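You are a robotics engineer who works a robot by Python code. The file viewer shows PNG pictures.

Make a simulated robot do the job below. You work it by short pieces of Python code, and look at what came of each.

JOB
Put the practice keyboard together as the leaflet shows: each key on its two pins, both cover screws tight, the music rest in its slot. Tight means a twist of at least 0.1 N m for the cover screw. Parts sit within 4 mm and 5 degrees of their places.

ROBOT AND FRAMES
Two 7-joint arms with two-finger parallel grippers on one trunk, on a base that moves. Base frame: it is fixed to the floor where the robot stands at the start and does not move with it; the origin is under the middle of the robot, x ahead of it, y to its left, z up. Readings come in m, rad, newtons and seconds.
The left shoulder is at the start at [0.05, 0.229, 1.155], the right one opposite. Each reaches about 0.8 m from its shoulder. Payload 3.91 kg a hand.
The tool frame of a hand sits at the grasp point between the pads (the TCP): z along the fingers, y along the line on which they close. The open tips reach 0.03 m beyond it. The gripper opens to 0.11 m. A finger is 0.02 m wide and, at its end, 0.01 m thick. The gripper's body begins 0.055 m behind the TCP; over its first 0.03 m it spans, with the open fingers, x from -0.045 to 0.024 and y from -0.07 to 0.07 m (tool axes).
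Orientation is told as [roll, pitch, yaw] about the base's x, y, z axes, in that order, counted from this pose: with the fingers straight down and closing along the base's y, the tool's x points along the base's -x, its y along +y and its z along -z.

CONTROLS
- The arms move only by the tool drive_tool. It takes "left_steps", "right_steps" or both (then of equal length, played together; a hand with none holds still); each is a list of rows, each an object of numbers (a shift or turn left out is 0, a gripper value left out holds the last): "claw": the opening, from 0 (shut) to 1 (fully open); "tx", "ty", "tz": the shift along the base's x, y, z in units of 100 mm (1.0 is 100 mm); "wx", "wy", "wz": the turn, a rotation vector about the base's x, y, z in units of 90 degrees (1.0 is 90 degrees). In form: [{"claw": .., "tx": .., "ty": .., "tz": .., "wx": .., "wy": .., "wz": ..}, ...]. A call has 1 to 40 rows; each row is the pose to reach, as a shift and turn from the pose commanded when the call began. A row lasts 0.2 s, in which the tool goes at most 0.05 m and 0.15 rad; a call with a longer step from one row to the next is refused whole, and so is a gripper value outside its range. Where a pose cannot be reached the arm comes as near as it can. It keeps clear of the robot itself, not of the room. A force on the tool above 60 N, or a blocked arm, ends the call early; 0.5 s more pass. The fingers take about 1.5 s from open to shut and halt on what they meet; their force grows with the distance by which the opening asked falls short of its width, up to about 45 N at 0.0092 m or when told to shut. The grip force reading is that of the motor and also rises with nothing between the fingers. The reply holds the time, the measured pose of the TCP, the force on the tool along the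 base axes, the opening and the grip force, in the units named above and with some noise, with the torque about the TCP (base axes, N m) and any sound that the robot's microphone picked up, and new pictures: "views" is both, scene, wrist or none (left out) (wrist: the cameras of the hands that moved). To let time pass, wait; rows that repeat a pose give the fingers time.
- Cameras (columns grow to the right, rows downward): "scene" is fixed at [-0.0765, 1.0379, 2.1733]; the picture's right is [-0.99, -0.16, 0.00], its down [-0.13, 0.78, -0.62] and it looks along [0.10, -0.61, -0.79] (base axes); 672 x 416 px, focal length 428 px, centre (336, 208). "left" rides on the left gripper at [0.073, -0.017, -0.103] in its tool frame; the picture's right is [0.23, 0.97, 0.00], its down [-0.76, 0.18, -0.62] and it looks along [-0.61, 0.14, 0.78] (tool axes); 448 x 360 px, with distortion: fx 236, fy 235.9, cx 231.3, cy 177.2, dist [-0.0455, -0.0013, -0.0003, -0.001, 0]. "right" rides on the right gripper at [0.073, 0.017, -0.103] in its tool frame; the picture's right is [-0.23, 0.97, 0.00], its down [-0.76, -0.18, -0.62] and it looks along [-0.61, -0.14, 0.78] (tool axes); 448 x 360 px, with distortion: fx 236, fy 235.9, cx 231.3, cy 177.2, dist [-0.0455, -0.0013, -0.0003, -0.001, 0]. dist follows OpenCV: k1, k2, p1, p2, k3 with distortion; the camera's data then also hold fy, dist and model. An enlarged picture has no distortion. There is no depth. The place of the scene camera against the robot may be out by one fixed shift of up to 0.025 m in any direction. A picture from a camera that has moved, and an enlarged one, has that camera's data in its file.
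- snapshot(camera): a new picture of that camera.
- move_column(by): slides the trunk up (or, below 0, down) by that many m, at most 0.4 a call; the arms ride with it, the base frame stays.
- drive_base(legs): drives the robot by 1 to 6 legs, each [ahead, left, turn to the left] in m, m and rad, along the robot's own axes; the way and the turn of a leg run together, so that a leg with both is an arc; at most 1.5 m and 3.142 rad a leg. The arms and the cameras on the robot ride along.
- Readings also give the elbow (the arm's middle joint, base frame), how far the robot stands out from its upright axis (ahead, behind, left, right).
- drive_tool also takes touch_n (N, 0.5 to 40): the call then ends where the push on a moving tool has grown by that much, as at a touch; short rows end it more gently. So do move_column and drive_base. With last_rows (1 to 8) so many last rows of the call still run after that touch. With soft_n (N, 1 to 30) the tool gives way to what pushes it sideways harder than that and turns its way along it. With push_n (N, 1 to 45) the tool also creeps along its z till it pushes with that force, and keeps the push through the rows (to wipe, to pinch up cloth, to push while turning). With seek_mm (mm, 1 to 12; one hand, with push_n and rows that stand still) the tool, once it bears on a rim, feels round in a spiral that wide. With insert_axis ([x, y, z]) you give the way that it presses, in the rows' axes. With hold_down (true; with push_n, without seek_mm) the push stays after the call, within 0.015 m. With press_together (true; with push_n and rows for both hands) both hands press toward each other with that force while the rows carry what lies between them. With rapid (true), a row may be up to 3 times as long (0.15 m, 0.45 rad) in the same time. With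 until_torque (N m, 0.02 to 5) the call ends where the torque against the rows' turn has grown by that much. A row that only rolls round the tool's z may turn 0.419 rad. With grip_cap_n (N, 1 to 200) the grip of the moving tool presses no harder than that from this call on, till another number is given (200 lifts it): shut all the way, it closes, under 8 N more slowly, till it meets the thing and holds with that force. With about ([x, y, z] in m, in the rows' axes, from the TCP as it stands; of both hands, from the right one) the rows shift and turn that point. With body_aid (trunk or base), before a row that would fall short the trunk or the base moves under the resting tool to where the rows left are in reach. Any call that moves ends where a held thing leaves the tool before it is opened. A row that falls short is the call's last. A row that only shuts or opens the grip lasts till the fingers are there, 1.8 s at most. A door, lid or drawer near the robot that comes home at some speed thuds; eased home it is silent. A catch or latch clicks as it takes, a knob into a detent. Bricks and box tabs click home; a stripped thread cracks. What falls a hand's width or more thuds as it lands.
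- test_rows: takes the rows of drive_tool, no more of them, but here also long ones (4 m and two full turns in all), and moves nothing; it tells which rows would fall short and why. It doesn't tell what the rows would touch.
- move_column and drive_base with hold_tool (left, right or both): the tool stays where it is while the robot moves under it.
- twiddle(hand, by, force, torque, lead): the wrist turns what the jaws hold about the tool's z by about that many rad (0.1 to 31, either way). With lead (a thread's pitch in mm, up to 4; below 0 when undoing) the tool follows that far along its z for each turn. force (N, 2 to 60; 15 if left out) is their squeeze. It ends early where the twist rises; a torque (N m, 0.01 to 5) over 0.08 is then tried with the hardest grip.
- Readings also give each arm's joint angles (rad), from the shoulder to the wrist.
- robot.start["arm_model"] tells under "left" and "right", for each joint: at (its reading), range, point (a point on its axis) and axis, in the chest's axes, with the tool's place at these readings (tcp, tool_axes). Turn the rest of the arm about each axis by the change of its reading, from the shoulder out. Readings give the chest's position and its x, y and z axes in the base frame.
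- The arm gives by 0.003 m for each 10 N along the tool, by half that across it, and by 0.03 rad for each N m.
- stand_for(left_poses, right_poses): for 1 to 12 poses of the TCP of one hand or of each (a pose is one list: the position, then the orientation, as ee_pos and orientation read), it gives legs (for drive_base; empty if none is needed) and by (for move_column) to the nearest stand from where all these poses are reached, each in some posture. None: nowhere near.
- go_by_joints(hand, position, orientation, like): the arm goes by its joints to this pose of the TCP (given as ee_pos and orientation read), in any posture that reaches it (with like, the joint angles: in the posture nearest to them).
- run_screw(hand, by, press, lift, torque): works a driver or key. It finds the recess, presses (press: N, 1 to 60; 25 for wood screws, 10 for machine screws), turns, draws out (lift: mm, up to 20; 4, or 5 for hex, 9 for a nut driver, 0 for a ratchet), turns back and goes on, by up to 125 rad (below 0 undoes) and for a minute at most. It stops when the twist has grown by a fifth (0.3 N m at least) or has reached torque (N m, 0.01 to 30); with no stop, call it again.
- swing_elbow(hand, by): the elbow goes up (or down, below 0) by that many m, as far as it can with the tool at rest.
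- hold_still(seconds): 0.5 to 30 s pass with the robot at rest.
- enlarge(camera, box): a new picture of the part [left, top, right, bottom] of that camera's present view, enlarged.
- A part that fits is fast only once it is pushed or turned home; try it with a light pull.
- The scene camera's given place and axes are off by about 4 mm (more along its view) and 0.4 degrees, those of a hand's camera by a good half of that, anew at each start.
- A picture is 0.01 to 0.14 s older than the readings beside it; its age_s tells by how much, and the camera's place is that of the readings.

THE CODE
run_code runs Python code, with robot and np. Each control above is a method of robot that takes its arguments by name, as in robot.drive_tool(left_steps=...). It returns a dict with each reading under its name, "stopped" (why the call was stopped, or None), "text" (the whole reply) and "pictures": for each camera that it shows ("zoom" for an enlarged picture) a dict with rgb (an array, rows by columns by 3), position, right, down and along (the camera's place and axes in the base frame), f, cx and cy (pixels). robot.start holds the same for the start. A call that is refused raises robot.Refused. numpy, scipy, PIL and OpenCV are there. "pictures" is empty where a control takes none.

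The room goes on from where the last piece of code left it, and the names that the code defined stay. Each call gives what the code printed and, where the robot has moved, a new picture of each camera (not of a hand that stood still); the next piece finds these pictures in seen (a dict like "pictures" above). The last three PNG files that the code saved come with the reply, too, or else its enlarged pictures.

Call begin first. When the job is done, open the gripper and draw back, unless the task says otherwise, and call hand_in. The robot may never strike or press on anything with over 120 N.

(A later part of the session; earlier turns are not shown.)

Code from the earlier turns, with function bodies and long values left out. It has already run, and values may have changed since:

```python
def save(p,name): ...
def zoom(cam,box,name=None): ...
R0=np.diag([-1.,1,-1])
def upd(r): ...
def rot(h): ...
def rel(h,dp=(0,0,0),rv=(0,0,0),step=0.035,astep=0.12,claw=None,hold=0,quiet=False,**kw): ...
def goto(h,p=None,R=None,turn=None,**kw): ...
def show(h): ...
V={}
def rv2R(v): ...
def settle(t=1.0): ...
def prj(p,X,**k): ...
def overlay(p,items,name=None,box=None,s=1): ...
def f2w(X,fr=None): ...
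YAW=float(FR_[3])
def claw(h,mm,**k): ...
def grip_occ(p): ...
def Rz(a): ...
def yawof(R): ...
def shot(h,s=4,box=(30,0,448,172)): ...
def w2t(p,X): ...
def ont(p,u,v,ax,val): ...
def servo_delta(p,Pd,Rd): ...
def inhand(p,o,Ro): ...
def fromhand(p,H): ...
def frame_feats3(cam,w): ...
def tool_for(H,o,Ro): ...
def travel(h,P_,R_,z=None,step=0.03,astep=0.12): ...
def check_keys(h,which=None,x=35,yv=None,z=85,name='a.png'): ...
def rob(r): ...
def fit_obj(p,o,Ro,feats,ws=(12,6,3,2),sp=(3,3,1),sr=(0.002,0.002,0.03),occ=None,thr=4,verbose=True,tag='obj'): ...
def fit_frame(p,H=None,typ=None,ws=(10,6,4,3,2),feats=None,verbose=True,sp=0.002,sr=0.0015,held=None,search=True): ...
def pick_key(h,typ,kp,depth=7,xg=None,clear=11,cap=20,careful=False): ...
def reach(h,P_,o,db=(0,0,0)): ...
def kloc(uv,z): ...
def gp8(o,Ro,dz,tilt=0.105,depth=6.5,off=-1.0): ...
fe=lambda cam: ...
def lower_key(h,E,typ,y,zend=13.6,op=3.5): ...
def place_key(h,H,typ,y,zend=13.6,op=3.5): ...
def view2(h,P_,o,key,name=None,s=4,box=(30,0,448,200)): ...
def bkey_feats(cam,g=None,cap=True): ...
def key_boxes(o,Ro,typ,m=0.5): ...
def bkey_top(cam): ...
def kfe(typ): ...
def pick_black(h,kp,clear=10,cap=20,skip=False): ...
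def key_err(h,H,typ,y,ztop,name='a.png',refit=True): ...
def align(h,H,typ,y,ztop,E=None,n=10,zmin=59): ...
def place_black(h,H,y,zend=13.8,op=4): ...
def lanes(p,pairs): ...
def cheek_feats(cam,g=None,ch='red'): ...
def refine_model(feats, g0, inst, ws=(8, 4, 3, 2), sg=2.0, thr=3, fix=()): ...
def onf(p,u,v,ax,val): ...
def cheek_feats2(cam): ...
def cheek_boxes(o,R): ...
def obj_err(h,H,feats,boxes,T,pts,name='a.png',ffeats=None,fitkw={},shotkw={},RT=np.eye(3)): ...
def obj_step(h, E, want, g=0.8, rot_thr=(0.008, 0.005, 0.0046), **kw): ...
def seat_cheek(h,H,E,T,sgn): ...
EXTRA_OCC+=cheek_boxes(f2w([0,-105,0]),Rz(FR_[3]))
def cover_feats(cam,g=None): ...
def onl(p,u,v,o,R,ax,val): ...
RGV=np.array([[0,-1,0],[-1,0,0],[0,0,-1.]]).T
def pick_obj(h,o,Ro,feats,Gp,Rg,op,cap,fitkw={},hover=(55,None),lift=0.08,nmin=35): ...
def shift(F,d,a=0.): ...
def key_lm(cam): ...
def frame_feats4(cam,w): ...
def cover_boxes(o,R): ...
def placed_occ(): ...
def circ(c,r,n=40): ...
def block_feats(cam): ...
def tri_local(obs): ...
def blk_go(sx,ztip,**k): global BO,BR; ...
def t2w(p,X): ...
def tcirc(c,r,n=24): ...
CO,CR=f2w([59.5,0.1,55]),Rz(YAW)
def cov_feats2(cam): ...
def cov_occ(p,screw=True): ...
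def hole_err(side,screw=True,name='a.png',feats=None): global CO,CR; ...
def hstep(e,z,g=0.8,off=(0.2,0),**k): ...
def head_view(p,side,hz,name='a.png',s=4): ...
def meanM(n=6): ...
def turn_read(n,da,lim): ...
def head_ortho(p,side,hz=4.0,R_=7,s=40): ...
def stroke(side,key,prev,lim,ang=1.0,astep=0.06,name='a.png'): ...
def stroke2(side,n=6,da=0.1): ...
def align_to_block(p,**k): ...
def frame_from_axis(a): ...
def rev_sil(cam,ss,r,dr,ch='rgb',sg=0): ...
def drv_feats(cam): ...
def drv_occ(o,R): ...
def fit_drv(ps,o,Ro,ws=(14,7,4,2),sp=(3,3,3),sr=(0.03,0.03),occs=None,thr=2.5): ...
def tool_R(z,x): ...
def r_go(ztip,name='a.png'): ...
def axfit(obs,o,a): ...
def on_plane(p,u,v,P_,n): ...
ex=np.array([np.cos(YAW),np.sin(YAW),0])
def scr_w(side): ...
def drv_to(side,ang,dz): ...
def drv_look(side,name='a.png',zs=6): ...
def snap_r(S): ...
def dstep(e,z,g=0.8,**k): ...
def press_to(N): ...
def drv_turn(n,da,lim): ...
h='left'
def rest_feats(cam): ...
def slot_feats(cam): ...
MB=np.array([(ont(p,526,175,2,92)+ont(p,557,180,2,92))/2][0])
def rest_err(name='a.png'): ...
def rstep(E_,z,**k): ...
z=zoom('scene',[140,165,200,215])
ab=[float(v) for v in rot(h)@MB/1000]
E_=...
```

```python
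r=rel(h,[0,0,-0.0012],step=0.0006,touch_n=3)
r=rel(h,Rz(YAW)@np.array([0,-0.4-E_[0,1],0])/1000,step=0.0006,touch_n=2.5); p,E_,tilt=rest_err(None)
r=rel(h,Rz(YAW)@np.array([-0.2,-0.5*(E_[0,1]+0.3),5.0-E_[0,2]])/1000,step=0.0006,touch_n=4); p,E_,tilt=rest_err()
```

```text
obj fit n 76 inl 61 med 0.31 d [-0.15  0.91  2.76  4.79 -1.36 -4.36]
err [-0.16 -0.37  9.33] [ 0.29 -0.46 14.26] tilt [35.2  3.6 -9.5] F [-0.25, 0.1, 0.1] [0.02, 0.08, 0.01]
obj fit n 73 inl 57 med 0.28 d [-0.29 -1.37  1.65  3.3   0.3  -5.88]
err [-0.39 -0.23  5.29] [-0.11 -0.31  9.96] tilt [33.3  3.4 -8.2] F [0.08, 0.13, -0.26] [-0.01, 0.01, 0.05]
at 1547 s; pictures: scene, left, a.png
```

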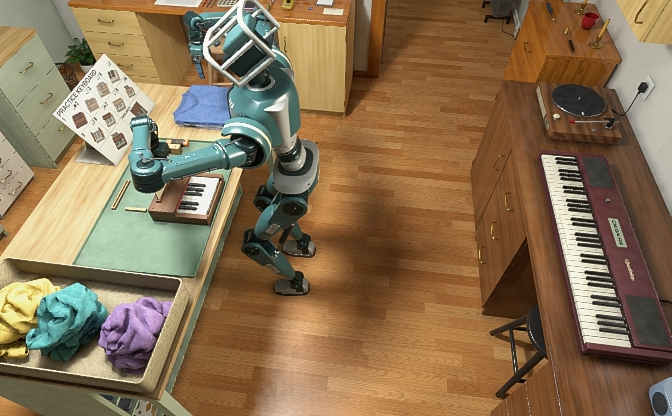

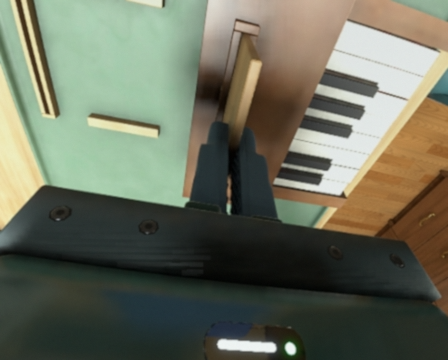

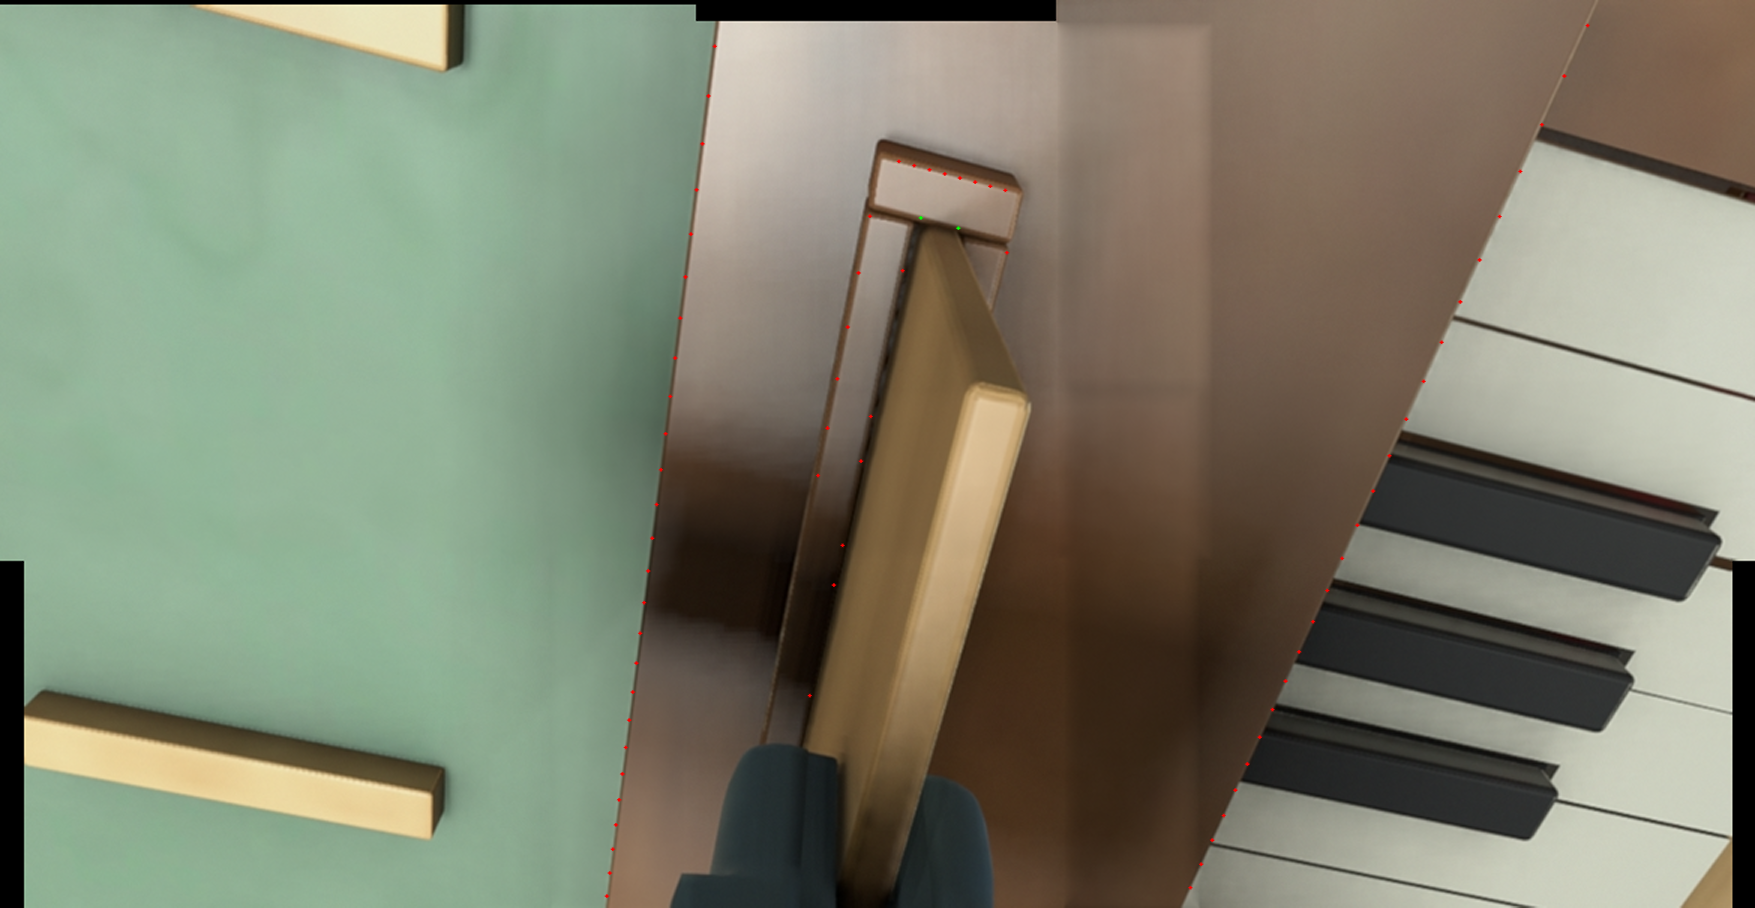

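```python
ab=[float(v) for v in rot(h)@MB/1000]
r=rel(h,ex*0.0002,-ex*0.033,astep=0.008,about=ab,touch_n=5); p,E_,tilt=rest_err(None)
r=rel(h,[0,0,-(E_[:,2].mean()+2.5)/1000],step=0.0006,touch_n=5); p,E_,tilt=rest_err(None)
r=rel(h,[0,0,-0.002],step=0.0007,hold=3); p,E_,tilt=rest_err()
```

```text
obj fit n 73 inl 57 med 0.27 d [ 0.45  0.14  0.15  3.48  0.5  -4.49]
err [-0.21 -0.48  4.85] [-0.22 -0.47  4.94] tilt [ 0.6  0.6 -6.3] F [-0.1, 0.53, -0.96] [0.05, 0.02, 0.01]
STOPPED stopped in row 13 (left hand): the force on the tool changed by as much as was asked; the commanded pose now lies on the row's line, as far along as the tool got
obj fit n 74 inl 61 med 0.3 d [ 0.15 -1.01  0.27  3.73  1.3  -5.11]
err [-0.23 -0.5   0.93] [-0.35 -0.5   0.48] tilt [-3.2 -3.1 -5.5] F [0.07, 0.65, 0.37] [-0.04, -0.02, 0.0]
obj fit n 73 inl 60 med 0.28 d [ 0.34 -0.65  0.77  4.76  1.15 -4.36]
err [-0.19 -0.55  0.87] [-0.31 -0.55  0.16] tilt [-5.1 -3.8 -5.5] F [-0.17, 1.61, 4.2] [-0.13, 0.02, 0.01]
at 1555 s; pictures: scene, left, a.png
```

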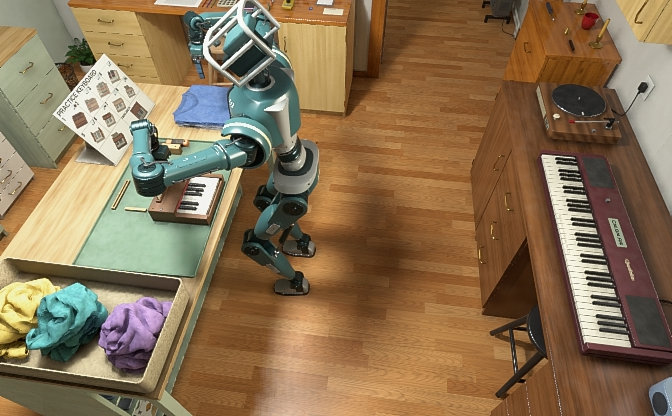

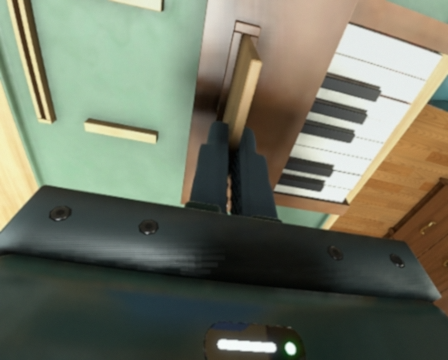

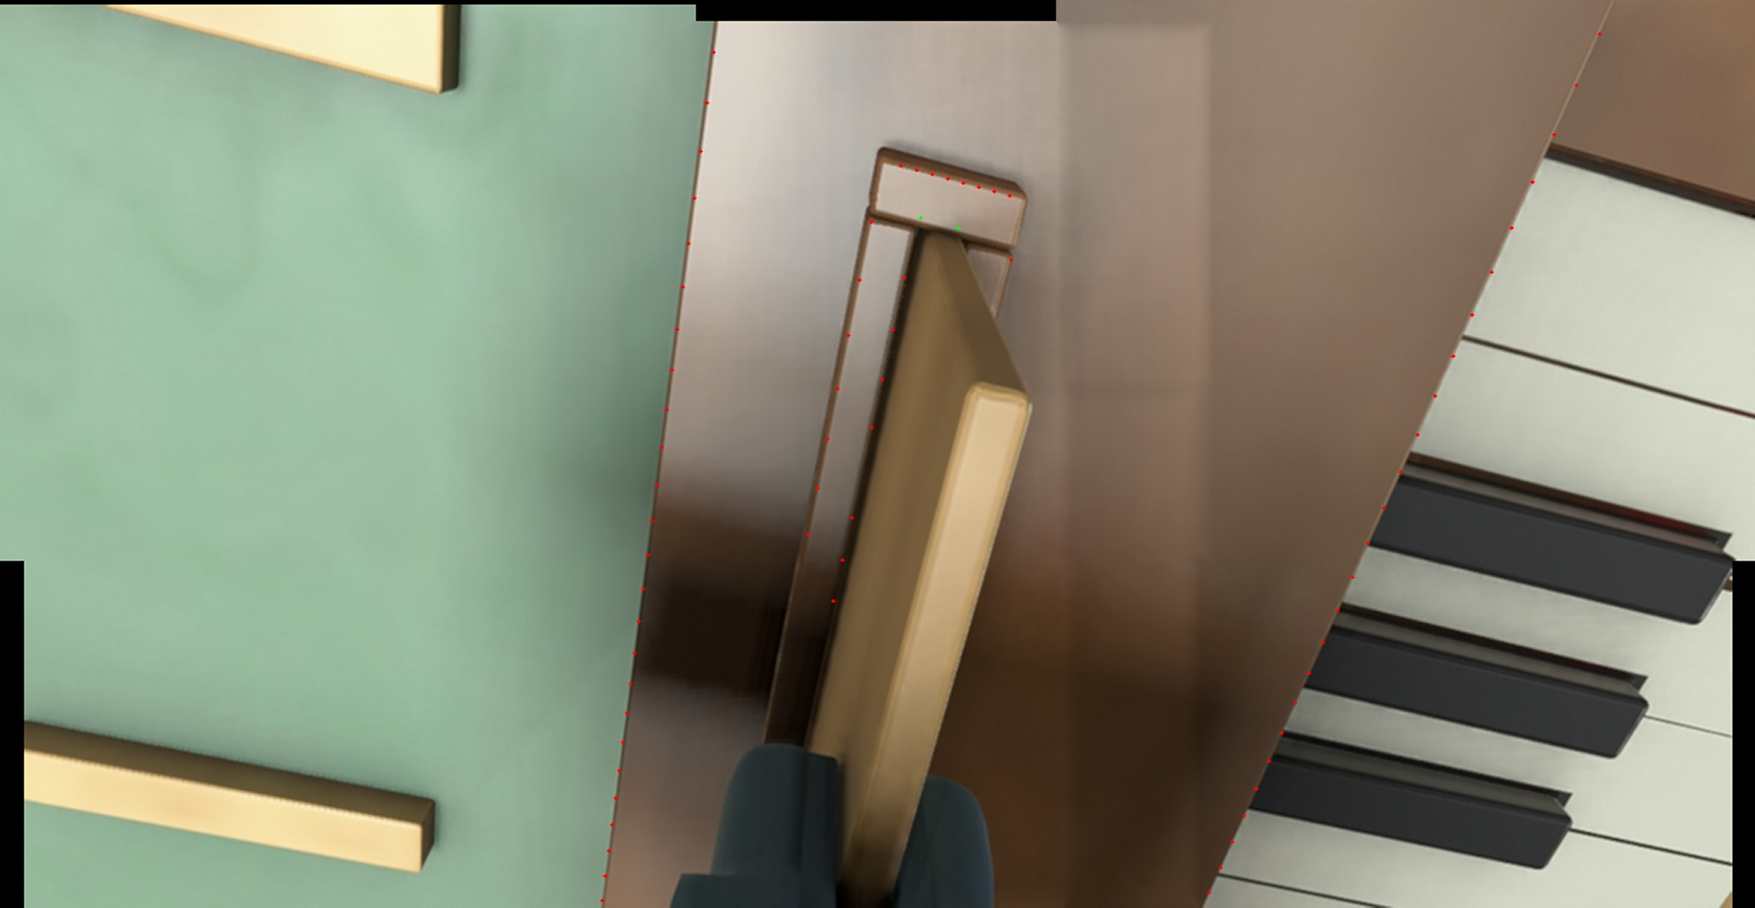

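```python
rel(h,[0,0.0004,0.0014],step=0.0007); r=settle(0.8); print(r['left_mean force'])
upd(robot.drive_tool(left_steps=[{'claw':c/110} for c in (4.0,5.5,8,12,18,26)])); settle(1.0); show(h)
p=shot(h,s=4,box=(90,0,380,150)); save(p,'b.png')
rel(h,[0,0,0.04],step=0.005,touch_n=3); rel(h,[0,0,0.03],step=0.01); claw(h,110); settle(2.0)
p=view2(h,f2w([80,-60,55+90+29+40]),Rz(YAW)@RGV,'f1','a.png',s=4,box=(30,0,448,200))
```

```text
[-0.01, 0.58, 2.94]
left pos [0.7424, 0.0348, 0.9883] ori [-0.001, -0.005, 1.619] F [-0.7, -0.2, -0.4] M [-0.01, 0.02, 0.0] open 0.026 grip 0.1 q [1.871, 0.833, -1.894, 2.011, -1.431, 1.403, -0.44]
at 1568 s; pictures: scene, left, b.png, a.png
```

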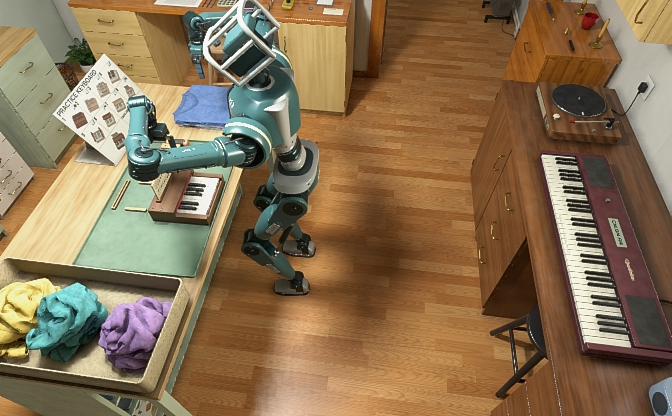

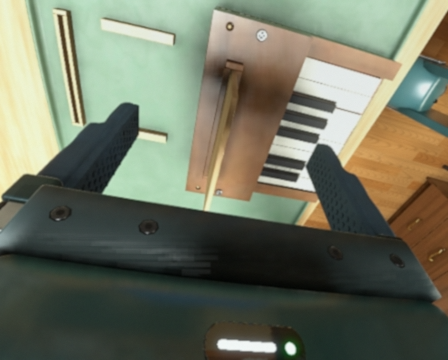

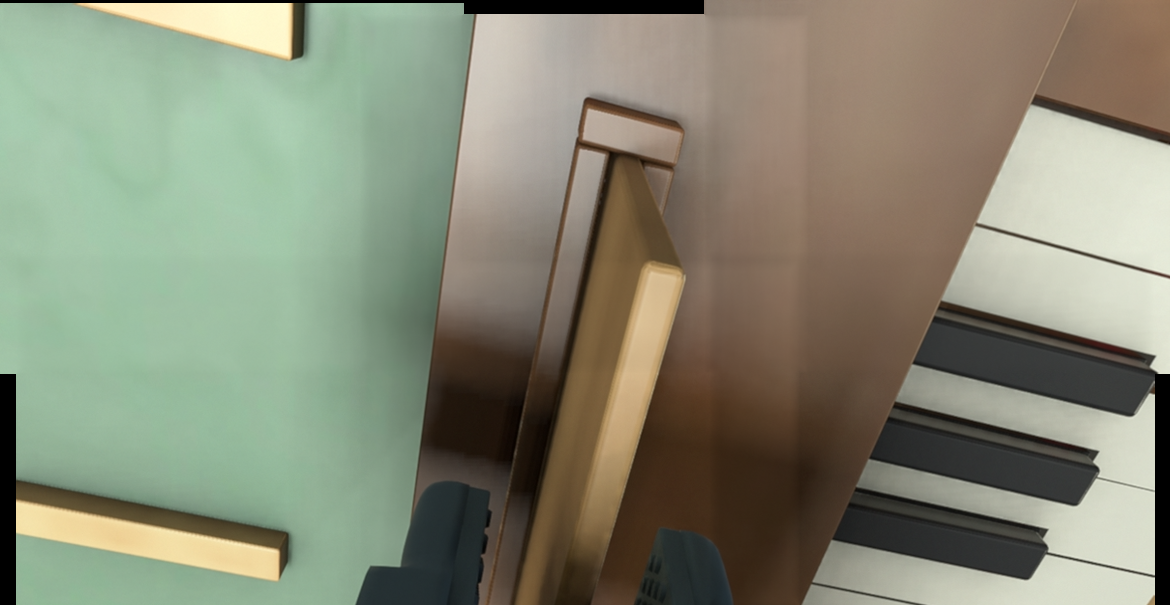

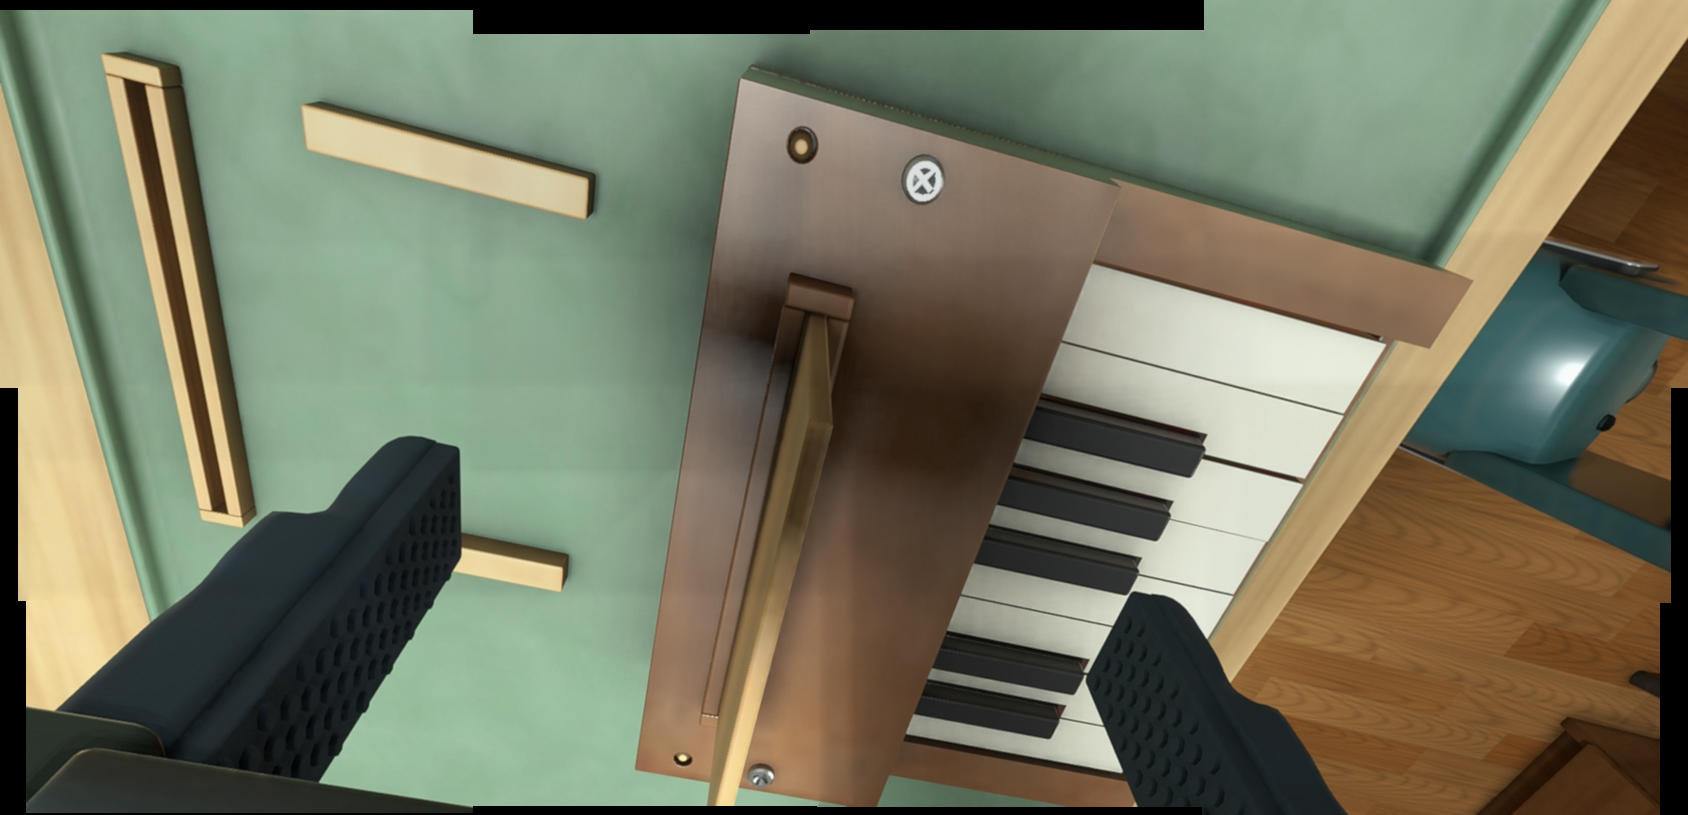

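```python
def cov_align(p,name=None):
    Mo=f2w([79.45,0,145]); occ=grip_occ(p)+[(CO,CR,(-49,-114.3,-8.5),(49,114.3,-0.6)),(Mo,CR,(-3.5,-71,-88),(3.5,71,1))]+EXTRA_OCC
    o,Ro=fit_obj(p,f2w([59.5,0.1,55]),Rz(YAW),cover_feats,ws=(14,7,4,2),sp=(2,2,1.0),sr=(0.004,0.004,0.006),thr=2,occ=occ); p['cov']=(o,Ro)
    X=[np.array([19.95+sx*2.5,sy*70,z]) for sx in (1,-1) for sy in (1,-1) for z in np.linspace(12,90,9)]+[np.array([19.95+sx*2.5,y,90]) for sx in (1,-1) for y in np.linspace(-70,70,15)]
    if name: overlay(p,[(prj(p,o+np.array(X)@Ro.T/1000),(255,0,0))],name)
cov_align(V['f1'],'b.png')
goto(h,[0.70,0.0,1.09],Rz(YAW)@RGV,step=0.02)
p=view2(h,[0.66,0.05,1.05],Rz(YAW)@rv2R([0,0.12,0])@R0,'f2',None,s=4,box=(30,0,448,215)); cov_align(p,'a.png'); show(h)
z=zoom('scene',[45,50,160,165]); save(z,'c.png')
```

```text
obj fit n 161 inl 119 med 0.34 d [-1.38 -0.27  0.2   2.45 -1.52 -4.83]
obj fit n 153 inl 137 med 0.27 d [ 0.27  0.02  0.04  0.21 -0.7  -1.92]
left pos [0.6607, 0.0502, 1.0499] ori [0.007, 0.121, 0.061] F [-1.3, -0.1, 0.2] M [0.03, -0.01, 0.0] open 0.1103 grip 0.0 q [1.871, 0.998, -1.646, 2.213, -1.223, 1.662, -1.908]
at 1573 s; pictures: scene, left, b.png, a.png, c.png
```

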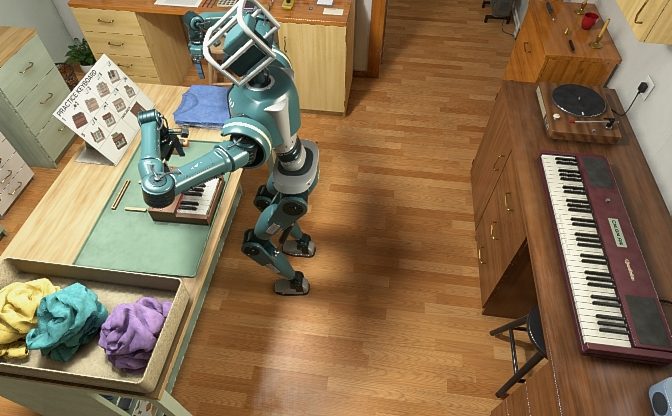

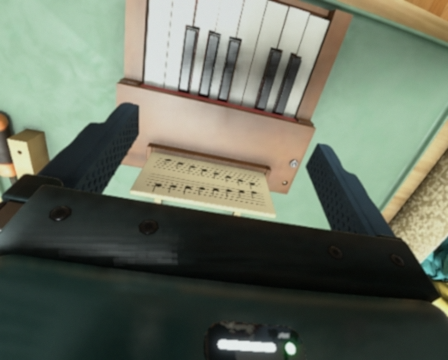

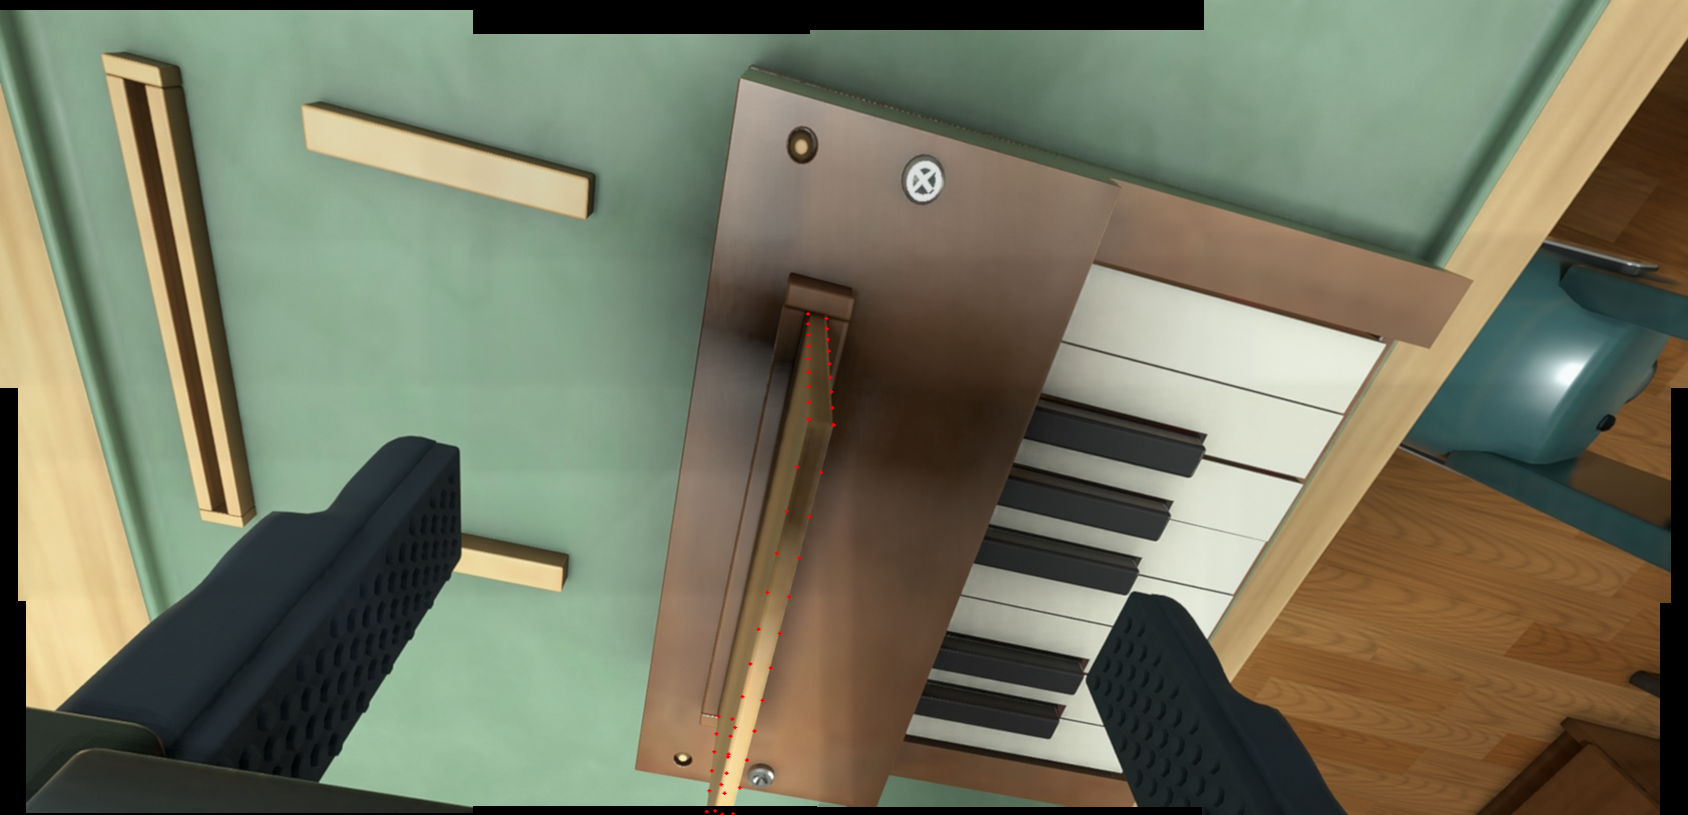

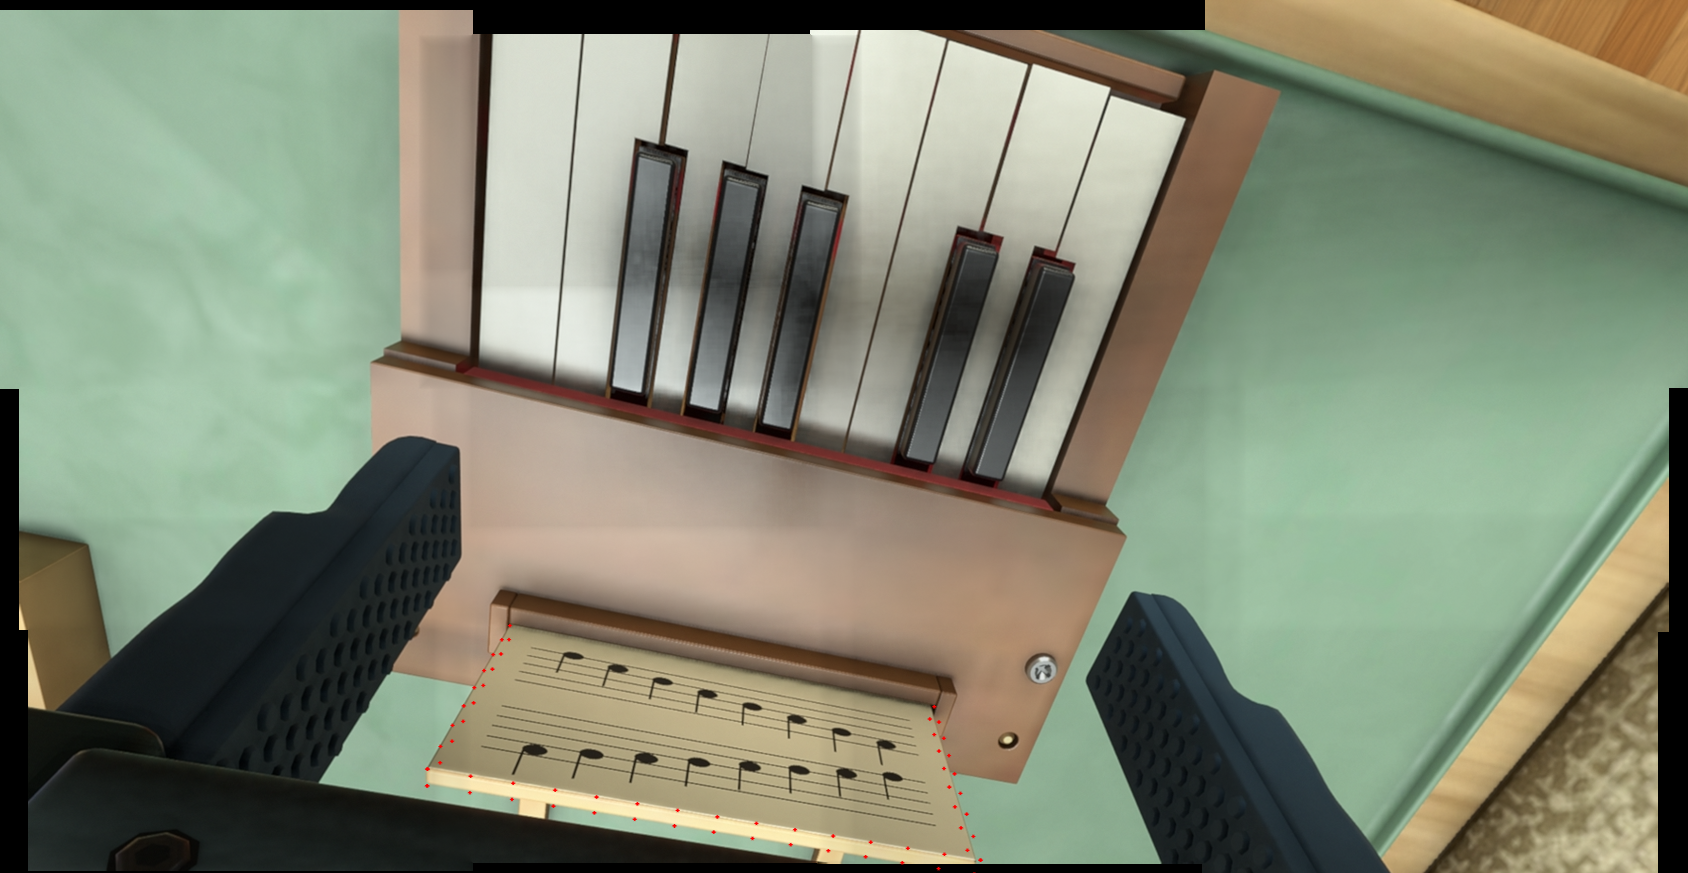

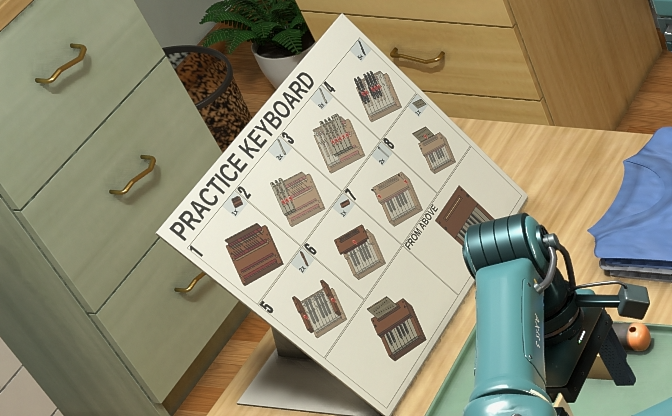

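```python
goto(h,[0.66,0.10,1.12],Rz(YAW)@RGV,step=0.02); goto(h,[0.66,0.33,1.14],Rz(YAW+1.2)@R0,step=0.025); settle(3.0); show(h); show('right')
z=zoom('scene',[85,120,245,240]); save(z,'a.png')
z=zoom('left',[60,0,330,170]); save(z,'b.png')
```

```text
left pos [0.6606, 0.3291, 1.1381] ori [0.006, -0.004, 1.247] F [0.3, 0.2, -0.9] M [-0.02, 0.04, 0.02] open 0.1103 grip 0.0 q [2.82, 1.501, -2.361, 1.766, -1.408, 2.009, -1.674]
right pos [0.7206, -0.4777, 1.1003] ori [0.003, 0.0, 0.052] F [-0.1, 1.0, -0.3] M [0.0, -0.01, 0.02] open 0.1096 grip 0.1 q [1.894, 1.29, -1.515, 2.068, -1.309, 1.843, -2.328]
at 1582 s; pictures: scene, left, a.png, b.png
```

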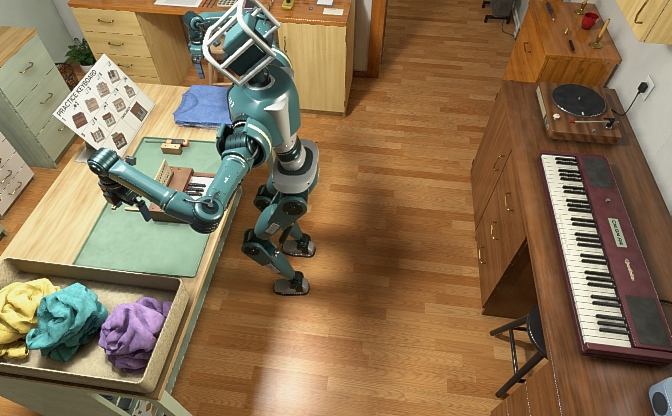

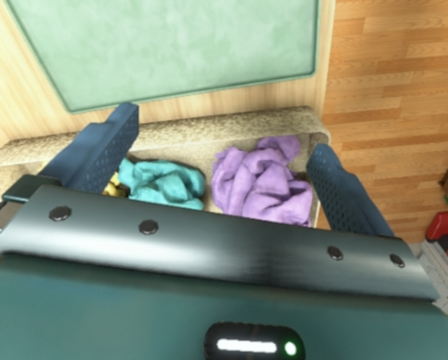

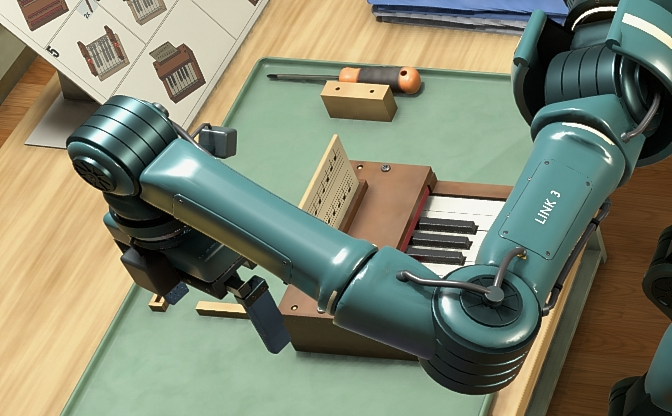

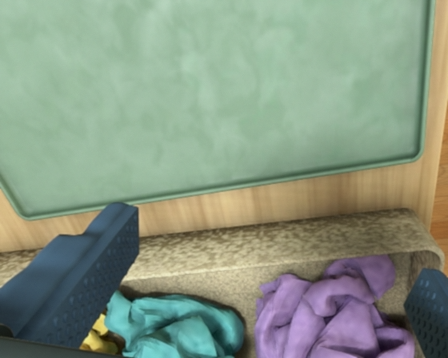

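Request:
hand_in()

```text
Handed in.
```

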